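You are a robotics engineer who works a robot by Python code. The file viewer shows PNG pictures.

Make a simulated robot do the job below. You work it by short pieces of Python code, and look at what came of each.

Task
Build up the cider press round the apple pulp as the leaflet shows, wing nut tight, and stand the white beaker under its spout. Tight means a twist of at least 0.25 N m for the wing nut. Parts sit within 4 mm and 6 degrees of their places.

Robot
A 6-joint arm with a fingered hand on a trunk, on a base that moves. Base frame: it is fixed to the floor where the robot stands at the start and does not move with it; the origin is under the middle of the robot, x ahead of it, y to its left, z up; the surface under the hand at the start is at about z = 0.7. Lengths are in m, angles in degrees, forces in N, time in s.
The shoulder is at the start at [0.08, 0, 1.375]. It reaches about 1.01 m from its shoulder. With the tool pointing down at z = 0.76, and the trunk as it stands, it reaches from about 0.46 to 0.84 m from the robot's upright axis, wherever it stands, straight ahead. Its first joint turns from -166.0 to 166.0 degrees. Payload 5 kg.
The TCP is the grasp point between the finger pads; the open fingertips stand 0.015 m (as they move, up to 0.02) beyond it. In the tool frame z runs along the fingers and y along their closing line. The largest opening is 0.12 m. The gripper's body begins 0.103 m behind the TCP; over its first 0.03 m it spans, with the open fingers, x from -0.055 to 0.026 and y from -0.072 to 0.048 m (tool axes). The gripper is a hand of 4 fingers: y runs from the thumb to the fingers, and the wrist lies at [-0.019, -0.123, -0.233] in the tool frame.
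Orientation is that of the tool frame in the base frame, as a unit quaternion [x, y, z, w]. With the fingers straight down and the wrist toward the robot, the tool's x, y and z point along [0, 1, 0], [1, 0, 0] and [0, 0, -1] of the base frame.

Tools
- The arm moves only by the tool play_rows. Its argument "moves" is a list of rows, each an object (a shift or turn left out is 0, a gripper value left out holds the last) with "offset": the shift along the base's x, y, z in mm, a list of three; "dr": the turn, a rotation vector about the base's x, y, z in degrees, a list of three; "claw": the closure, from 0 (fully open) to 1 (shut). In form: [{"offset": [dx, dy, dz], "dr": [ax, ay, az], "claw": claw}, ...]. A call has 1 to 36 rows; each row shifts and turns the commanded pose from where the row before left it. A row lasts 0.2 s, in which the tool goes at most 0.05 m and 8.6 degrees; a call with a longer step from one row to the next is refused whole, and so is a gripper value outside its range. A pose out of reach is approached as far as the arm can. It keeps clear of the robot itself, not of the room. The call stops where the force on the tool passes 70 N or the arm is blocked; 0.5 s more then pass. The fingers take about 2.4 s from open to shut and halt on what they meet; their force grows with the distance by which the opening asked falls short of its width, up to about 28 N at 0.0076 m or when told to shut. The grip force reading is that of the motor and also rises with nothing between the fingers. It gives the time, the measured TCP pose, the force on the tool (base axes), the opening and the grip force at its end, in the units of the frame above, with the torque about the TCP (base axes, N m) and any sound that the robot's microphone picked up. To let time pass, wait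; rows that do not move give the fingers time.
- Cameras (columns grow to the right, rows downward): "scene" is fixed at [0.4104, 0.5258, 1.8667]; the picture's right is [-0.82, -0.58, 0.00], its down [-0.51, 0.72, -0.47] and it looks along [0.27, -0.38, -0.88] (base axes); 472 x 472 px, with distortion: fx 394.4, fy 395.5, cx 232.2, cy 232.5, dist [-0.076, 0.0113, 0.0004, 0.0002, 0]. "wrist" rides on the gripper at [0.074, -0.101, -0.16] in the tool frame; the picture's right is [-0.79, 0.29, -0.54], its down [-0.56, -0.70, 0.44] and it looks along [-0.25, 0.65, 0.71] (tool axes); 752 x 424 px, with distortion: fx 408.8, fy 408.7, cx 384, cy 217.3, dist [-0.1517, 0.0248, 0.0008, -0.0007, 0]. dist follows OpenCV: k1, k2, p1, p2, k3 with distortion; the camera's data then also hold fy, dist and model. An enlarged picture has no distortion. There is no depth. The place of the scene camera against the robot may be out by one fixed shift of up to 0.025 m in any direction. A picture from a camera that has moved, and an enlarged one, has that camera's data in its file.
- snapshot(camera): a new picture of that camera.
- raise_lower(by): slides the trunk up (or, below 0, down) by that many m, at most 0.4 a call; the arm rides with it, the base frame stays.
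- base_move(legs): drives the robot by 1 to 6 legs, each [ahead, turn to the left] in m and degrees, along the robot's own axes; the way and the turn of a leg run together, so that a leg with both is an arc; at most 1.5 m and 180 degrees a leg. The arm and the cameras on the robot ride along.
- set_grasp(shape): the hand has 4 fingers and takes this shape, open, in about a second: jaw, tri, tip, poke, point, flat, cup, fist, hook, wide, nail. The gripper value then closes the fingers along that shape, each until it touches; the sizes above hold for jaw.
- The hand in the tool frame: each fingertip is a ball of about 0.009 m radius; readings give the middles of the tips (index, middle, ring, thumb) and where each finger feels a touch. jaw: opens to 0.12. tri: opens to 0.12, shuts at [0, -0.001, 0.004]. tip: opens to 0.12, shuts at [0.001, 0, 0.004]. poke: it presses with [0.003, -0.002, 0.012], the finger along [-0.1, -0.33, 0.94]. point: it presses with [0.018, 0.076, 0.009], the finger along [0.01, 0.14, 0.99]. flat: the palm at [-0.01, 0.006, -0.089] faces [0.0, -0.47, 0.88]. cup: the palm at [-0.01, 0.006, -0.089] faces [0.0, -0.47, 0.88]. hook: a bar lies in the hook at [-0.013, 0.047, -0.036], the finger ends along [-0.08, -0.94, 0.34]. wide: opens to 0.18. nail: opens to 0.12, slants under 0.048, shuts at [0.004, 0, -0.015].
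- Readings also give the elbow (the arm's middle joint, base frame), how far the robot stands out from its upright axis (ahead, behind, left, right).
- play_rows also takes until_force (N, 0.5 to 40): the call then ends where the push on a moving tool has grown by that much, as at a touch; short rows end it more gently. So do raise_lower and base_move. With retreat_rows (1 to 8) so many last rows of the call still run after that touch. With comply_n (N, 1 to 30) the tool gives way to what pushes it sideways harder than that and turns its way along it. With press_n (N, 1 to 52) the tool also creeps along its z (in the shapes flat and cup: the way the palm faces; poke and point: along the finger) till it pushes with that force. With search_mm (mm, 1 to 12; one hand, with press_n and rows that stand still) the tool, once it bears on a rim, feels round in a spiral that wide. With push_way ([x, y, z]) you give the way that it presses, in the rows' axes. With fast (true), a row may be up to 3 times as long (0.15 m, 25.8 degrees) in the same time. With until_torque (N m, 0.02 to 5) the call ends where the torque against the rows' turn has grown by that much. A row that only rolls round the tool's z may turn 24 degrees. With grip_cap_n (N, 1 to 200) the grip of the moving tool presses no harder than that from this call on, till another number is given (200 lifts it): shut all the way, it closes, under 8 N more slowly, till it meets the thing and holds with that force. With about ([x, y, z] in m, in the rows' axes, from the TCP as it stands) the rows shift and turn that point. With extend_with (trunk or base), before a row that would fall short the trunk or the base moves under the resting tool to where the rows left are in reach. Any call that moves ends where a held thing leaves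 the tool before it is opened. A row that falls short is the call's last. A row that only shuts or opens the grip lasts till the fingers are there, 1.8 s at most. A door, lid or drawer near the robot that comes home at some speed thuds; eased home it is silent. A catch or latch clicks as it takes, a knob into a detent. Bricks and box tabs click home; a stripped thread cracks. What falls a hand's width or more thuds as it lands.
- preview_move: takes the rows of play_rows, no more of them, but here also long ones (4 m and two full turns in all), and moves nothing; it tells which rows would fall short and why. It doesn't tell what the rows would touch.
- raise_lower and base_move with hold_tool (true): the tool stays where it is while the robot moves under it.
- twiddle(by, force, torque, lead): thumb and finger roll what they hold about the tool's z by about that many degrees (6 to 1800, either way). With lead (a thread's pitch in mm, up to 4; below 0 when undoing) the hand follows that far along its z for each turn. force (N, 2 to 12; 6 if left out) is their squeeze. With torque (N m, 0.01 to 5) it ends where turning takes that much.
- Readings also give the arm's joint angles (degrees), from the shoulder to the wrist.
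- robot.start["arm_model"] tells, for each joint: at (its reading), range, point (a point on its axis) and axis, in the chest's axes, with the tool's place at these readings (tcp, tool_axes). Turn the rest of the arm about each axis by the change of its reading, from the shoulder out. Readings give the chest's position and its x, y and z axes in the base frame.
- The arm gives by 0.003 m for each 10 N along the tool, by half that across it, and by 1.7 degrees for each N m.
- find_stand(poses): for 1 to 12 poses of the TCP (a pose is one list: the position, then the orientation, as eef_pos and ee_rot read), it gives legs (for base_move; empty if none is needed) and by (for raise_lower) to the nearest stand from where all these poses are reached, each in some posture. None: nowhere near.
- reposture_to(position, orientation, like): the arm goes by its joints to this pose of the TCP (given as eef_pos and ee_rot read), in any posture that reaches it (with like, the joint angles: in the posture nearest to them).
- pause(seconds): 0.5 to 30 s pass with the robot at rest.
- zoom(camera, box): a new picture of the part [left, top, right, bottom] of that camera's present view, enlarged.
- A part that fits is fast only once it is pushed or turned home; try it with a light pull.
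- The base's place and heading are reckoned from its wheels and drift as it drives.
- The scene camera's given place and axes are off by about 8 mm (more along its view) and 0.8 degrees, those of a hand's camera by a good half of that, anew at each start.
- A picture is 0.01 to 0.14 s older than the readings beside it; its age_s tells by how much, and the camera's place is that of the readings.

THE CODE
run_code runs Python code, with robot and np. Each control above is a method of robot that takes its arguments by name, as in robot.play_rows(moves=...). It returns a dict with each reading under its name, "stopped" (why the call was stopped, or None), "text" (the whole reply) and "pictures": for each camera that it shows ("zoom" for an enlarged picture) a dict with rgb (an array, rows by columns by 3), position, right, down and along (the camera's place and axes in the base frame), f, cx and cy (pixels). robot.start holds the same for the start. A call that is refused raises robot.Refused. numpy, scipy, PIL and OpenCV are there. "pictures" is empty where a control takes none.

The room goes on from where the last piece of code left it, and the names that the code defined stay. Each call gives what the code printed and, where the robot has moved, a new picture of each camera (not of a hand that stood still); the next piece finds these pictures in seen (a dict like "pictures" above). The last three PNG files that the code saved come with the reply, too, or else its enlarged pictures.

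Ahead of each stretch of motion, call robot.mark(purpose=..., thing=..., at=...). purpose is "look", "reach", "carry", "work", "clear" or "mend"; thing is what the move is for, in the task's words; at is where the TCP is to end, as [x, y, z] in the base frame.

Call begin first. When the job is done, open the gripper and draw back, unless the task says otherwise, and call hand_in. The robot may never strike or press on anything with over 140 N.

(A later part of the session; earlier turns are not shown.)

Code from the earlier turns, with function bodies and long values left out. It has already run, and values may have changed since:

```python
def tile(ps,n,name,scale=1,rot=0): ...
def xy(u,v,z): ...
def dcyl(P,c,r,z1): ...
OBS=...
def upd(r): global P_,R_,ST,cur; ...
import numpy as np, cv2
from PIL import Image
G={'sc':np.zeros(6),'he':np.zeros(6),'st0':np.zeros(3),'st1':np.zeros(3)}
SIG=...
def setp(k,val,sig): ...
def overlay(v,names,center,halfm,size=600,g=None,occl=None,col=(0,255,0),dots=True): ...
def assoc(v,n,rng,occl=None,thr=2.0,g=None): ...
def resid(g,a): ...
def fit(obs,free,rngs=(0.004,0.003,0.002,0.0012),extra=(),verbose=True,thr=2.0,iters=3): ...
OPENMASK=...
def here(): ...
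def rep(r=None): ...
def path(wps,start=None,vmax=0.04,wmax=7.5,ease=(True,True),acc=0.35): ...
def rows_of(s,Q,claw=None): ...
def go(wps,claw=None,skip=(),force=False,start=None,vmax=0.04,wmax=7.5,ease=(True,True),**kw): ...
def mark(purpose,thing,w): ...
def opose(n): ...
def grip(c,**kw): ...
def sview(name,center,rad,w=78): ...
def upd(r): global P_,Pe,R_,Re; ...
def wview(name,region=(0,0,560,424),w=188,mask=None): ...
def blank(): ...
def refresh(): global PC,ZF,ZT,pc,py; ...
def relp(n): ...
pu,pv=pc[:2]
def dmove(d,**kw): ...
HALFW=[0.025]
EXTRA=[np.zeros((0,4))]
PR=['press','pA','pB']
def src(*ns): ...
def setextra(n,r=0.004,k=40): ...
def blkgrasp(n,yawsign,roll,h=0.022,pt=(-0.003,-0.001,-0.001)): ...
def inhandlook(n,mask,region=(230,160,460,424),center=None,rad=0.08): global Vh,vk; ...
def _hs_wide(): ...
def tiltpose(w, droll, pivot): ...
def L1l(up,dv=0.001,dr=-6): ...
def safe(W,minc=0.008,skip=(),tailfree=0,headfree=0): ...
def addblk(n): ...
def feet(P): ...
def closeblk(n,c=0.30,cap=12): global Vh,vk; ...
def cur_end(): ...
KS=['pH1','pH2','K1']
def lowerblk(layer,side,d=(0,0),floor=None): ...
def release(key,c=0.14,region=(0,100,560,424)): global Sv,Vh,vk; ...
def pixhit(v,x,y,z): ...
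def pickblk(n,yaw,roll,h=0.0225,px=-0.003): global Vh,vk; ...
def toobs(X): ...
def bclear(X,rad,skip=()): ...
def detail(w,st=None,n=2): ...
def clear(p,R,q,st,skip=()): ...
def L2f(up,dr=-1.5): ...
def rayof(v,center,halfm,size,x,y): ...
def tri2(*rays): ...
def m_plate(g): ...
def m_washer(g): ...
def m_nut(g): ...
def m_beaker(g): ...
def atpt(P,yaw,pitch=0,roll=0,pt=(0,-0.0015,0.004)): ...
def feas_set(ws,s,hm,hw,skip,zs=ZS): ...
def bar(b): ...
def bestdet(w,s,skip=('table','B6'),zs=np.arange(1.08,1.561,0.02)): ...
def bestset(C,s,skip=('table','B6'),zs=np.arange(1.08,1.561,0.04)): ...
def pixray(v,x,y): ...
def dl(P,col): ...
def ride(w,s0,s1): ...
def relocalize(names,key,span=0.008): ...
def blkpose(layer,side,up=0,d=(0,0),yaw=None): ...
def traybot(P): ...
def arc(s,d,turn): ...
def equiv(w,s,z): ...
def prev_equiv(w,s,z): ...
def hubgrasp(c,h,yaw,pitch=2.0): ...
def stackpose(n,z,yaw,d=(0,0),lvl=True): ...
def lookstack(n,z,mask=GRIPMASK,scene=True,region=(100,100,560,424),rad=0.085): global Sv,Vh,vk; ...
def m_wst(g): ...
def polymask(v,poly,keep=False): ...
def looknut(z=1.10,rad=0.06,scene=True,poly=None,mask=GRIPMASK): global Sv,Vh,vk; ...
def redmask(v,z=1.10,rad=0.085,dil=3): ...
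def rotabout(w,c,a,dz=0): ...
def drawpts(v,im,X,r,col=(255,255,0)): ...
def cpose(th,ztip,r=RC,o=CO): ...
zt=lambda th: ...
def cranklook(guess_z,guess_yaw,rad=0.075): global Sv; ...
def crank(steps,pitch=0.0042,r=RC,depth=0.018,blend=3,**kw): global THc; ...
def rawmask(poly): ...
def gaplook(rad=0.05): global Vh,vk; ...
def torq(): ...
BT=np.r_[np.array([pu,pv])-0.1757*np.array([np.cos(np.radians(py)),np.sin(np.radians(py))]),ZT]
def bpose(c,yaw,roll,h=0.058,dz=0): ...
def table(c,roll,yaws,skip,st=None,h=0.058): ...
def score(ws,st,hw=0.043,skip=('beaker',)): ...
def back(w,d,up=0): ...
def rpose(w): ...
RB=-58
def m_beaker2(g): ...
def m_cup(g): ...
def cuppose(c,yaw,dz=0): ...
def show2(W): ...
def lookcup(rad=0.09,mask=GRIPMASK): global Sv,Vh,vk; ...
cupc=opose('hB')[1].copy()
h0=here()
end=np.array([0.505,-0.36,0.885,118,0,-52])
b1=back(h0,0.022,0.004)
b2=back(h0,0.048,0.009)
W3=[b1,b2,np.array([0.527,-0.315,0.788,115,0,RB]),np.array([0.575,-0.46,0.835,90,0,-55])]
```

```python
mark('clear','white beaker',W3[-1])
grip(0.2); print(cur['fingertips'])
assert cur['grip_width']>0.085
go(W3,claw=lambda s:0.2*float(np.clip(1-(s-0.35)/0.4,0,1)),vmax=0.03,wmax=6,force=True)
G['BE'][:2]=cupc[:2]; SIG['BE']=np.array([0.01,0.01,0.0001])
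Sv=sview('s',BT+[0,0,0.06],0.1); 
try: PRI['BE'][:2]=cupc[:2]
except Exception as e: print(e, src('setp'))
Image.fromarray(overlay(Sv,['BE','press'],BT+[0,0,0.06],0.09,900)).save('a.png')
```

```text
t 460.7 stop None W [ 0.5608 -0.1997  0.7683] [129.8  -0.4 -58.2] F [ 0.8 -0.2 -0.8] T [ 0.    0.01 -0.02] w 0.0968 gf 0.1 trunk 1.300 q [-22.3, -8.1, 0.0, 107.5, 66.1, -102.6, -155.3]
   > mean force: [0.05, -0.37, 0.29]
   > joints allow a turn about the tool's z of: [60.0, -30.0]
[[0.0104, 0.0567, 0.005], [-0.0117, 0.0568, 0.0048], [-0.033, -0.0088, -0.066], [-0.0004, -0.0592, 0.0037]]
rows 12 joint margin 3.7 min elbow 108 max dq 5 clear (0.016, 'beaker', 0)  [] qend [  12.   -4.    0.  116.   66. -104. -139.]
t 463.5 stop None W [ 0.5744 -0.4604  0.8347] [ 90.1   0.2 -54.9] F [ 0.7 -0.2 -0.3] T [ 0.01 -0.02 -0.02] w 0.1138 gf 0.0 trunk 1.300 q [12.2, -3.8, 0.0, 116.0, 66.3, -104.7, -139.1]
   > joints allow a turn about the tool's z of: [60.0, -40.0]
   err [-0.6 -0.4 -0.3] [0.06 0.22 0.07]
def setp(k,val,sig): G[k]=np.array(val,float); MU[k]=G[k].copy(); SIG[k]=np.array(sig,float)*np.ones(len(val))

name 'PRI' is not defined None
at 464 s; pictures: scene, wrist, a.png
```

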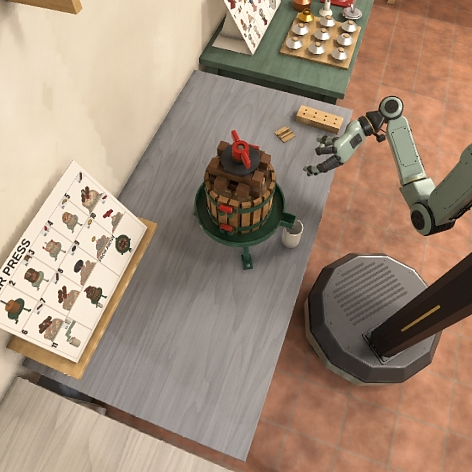

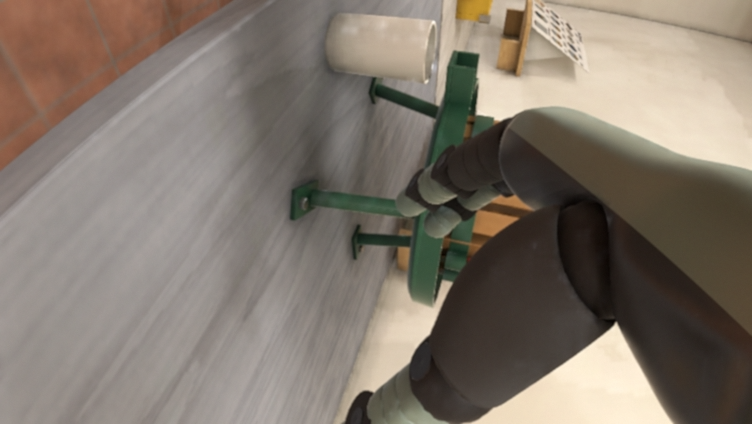

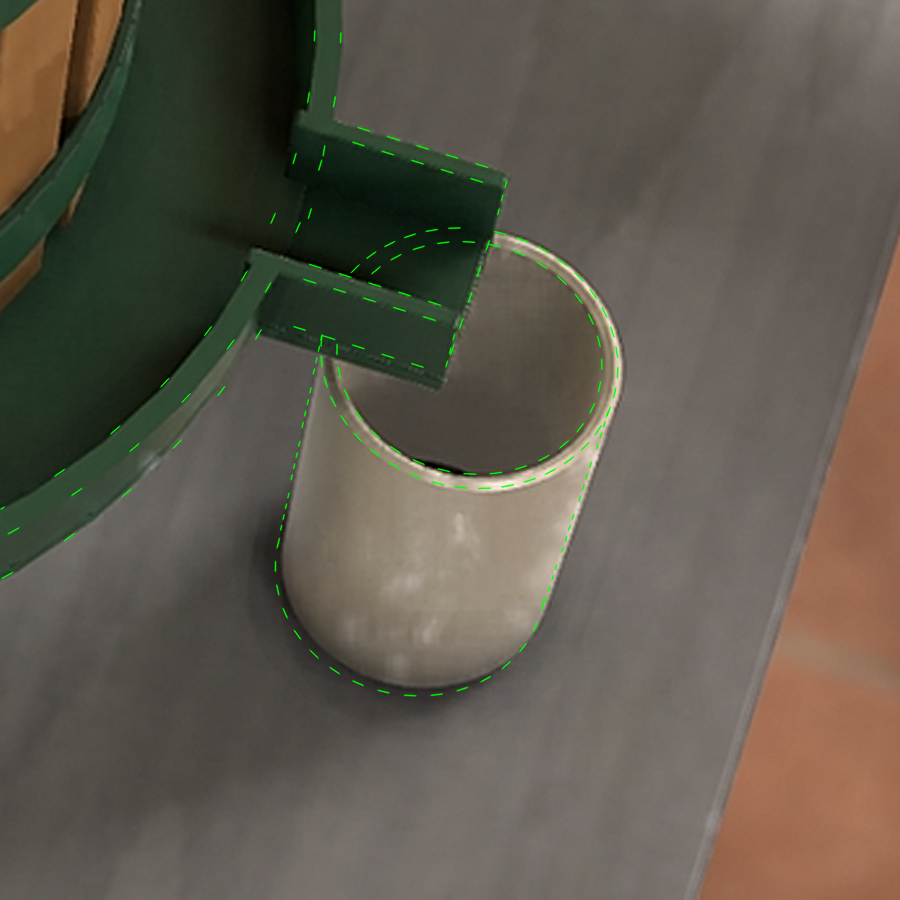

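```python
setp('BE',[cupc[0],cupc[1],0],[0.01,0.01,0.0001]); G['cub'][0]=0.0272
Vh=wview('hend',(280,0,540,320),w=140,mask=OPENMASK); SIG['v_hend']=np.r_[[0.002]*3,[0.002]*3]; oc=['BE']+PR
fit([(Vh,'BE',oc),(Vh,'press',oc),(Sv,'BE',oc)],['BE','v_hend'],rngs=(0.003,0.002,0.0012),verbose=2)
print('beaker off target mm',np.round((opose('BE')[1]-BT)*1e3,1))
S2=sview('s',[pu,pv,0.98],0.18); allp=PR+KS+['pN']
for k in allp:
    a=assoc(S2,k,0.002,allp)
    if a:
        r=resid(G,a); s=np.linalg.lstsq(a['nn'],r,rcond=None)[0]; print(k,len(r),'median resid %.2f mm'%(np.median(np.abs(r))*1e3),'shift',np.round(s*1e3,1),end=' | '); relp(k)
tile([overlay(S2,allp,[pu,pv,0.98],0.17,950),overlay(S2,[],[pu,pv,0.98],0.17,950)],2,'a.png')
Image.fromarray(overlay(Vh,oc,BT+[0.02,0,0.08],0.11,800)).save('b.png')
```

```text
hend/BE:108/110,0.31 hend/press:85/92,0.33 s/BE:94/113,0.39
   BE [ 0.5625 -0.2    -0.    ] +- [0.1 0.2 0.1]
   v_hend [ 0.0006  0.0032 -0.0006  0.0018 -0.0004 -0.    ] +- [0.7 0.8 0.5 1.1 0.9 1.8]
beaker off target mm [ 0.4 -1.4  0. ]
press 109 median resid 0.16 mm shift [-0. -0.] | press ypr [0. 0. 0.] rel mm [0. 0. 0.]
pA 143 median resid 0.23 mm shift [ 0.3 -0.1] | pA ypr [179.33   0.04  -0.07] rel mm [  1.3   0.5 120.3]
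pB 187 median resid 0.24 mm shift [ 0.  -0.1] | pB ypr [-0.35 -0.14  0.07] rel mm [  0.4  -0.4 120.3]
pH1 17 median resid 0.31 mm shift [0.2 0.1] | pH1 ypr [-0.63  0.01  0.35] rel mm [  0.3   0.6 250.1]
pH2 27 median resid 0.57 mm shift [ 0.2 -0.3] | pH2 ypr [179.73  -0.27  -0.18] rel mm [ -1.7   0.4 250.3]
K1 30 median resid 0.19 mm shift [ 0.1 -0.2] | K1 ypr [179.19  -0.07   0.05] rel mm [  1.4  29.2 268.3]
K2 15 median resid 0.25 mm shift [-0.   0.1] | K2 ypr [-0.62  0.15  0.05] rel mm [ -0.1 -29.2 267.9]
K3 22 median resid 0.34 mm shift [ 0.4 -0.2] | K3 ypr [-90.33   0.11   0.23] rel mm [ 31.2  -0.  293.1]
K4 31 median resid 0.39 mm shift [ 0.3 -0.4] | K4 ypr [-90.34   0.09  -0.46] rel mm [-29.8   1.4 293.2]
K5 36 median resid 0.30 mm shift [-0.2 -0.4] | K5 ypr [179.75  -0.29  -0.2 ] rel mm [  0.8 -29.2 318. ]
K6 48 median resid 0.37 mm shift [ 0.4 -0.2] | K6 ypr [ 0.12  0.04 -0.04] rel mm [  1.   30.6 318.2]
pP 95 median resid 0.17 mm shift [ 0.1 -0. ] | pP ypr [-0.47  0.    0.  ] rel mm [  0.    0.  347.7]
pW 58 median resid 0.24 mm shift [-0.2  0. ] | pW ypr [-0.47  0.    0.  ] rel mm [  0.    0.  371.9]
pN 140 median resid 0.20 mm shift [-0.  -0.1] | pN ypr [129.81   0.     0.  ] rel mm [  0.    0.  375.7]
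at 467 s; pictures: a.png, b.png
```

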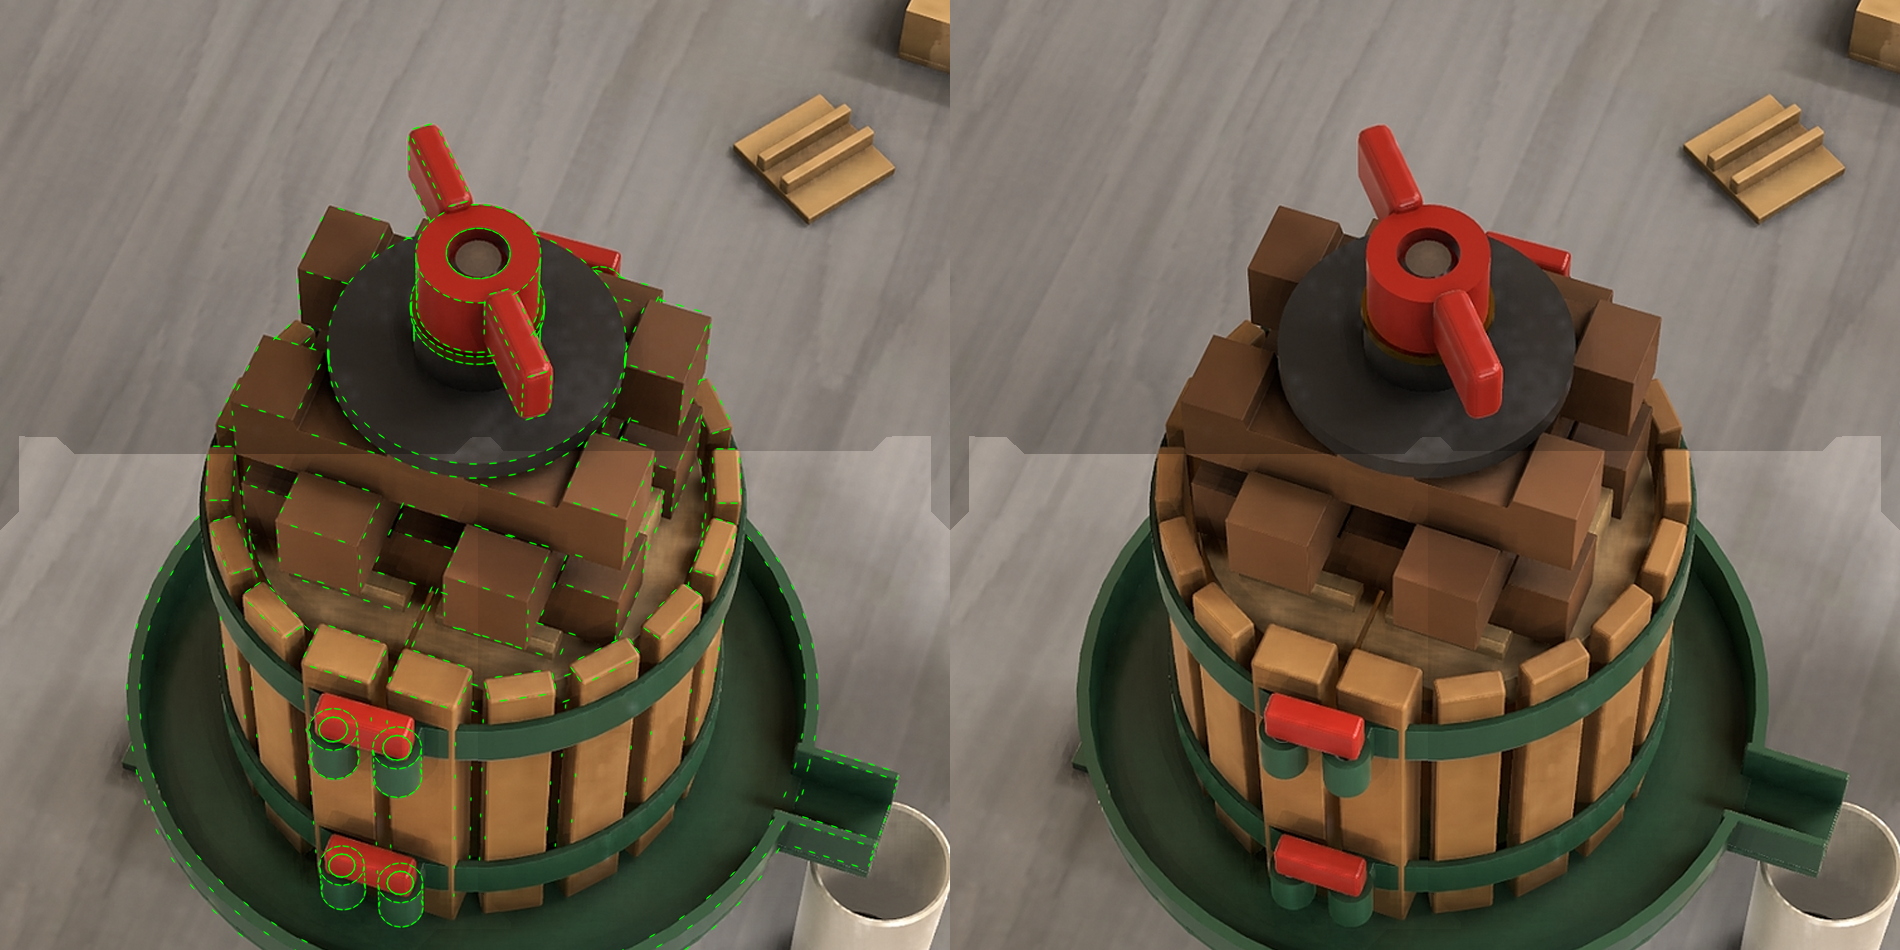

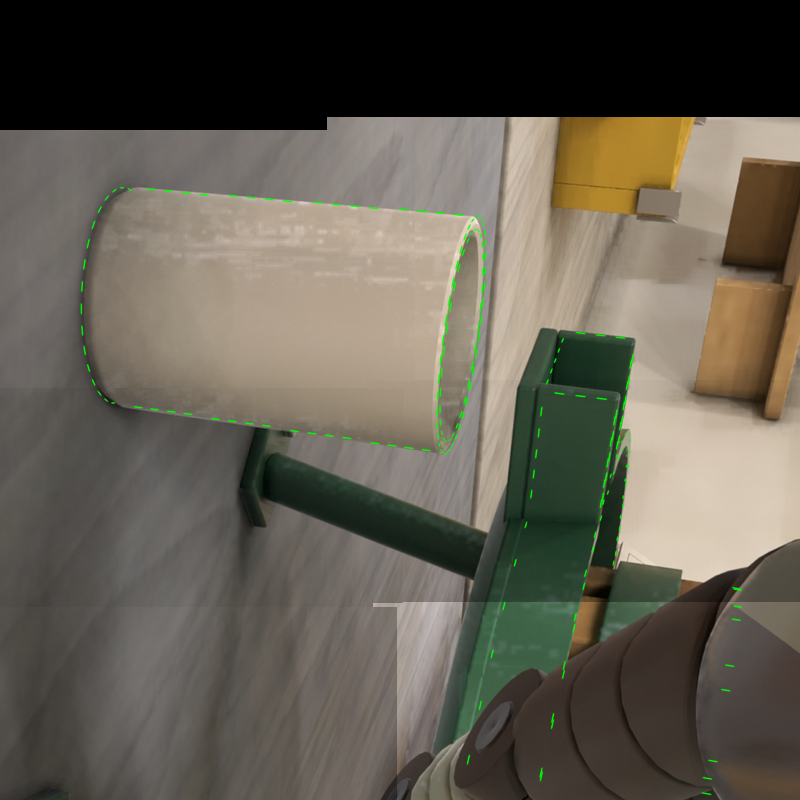

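Request:
hand_in()

```text
Handed in.
```

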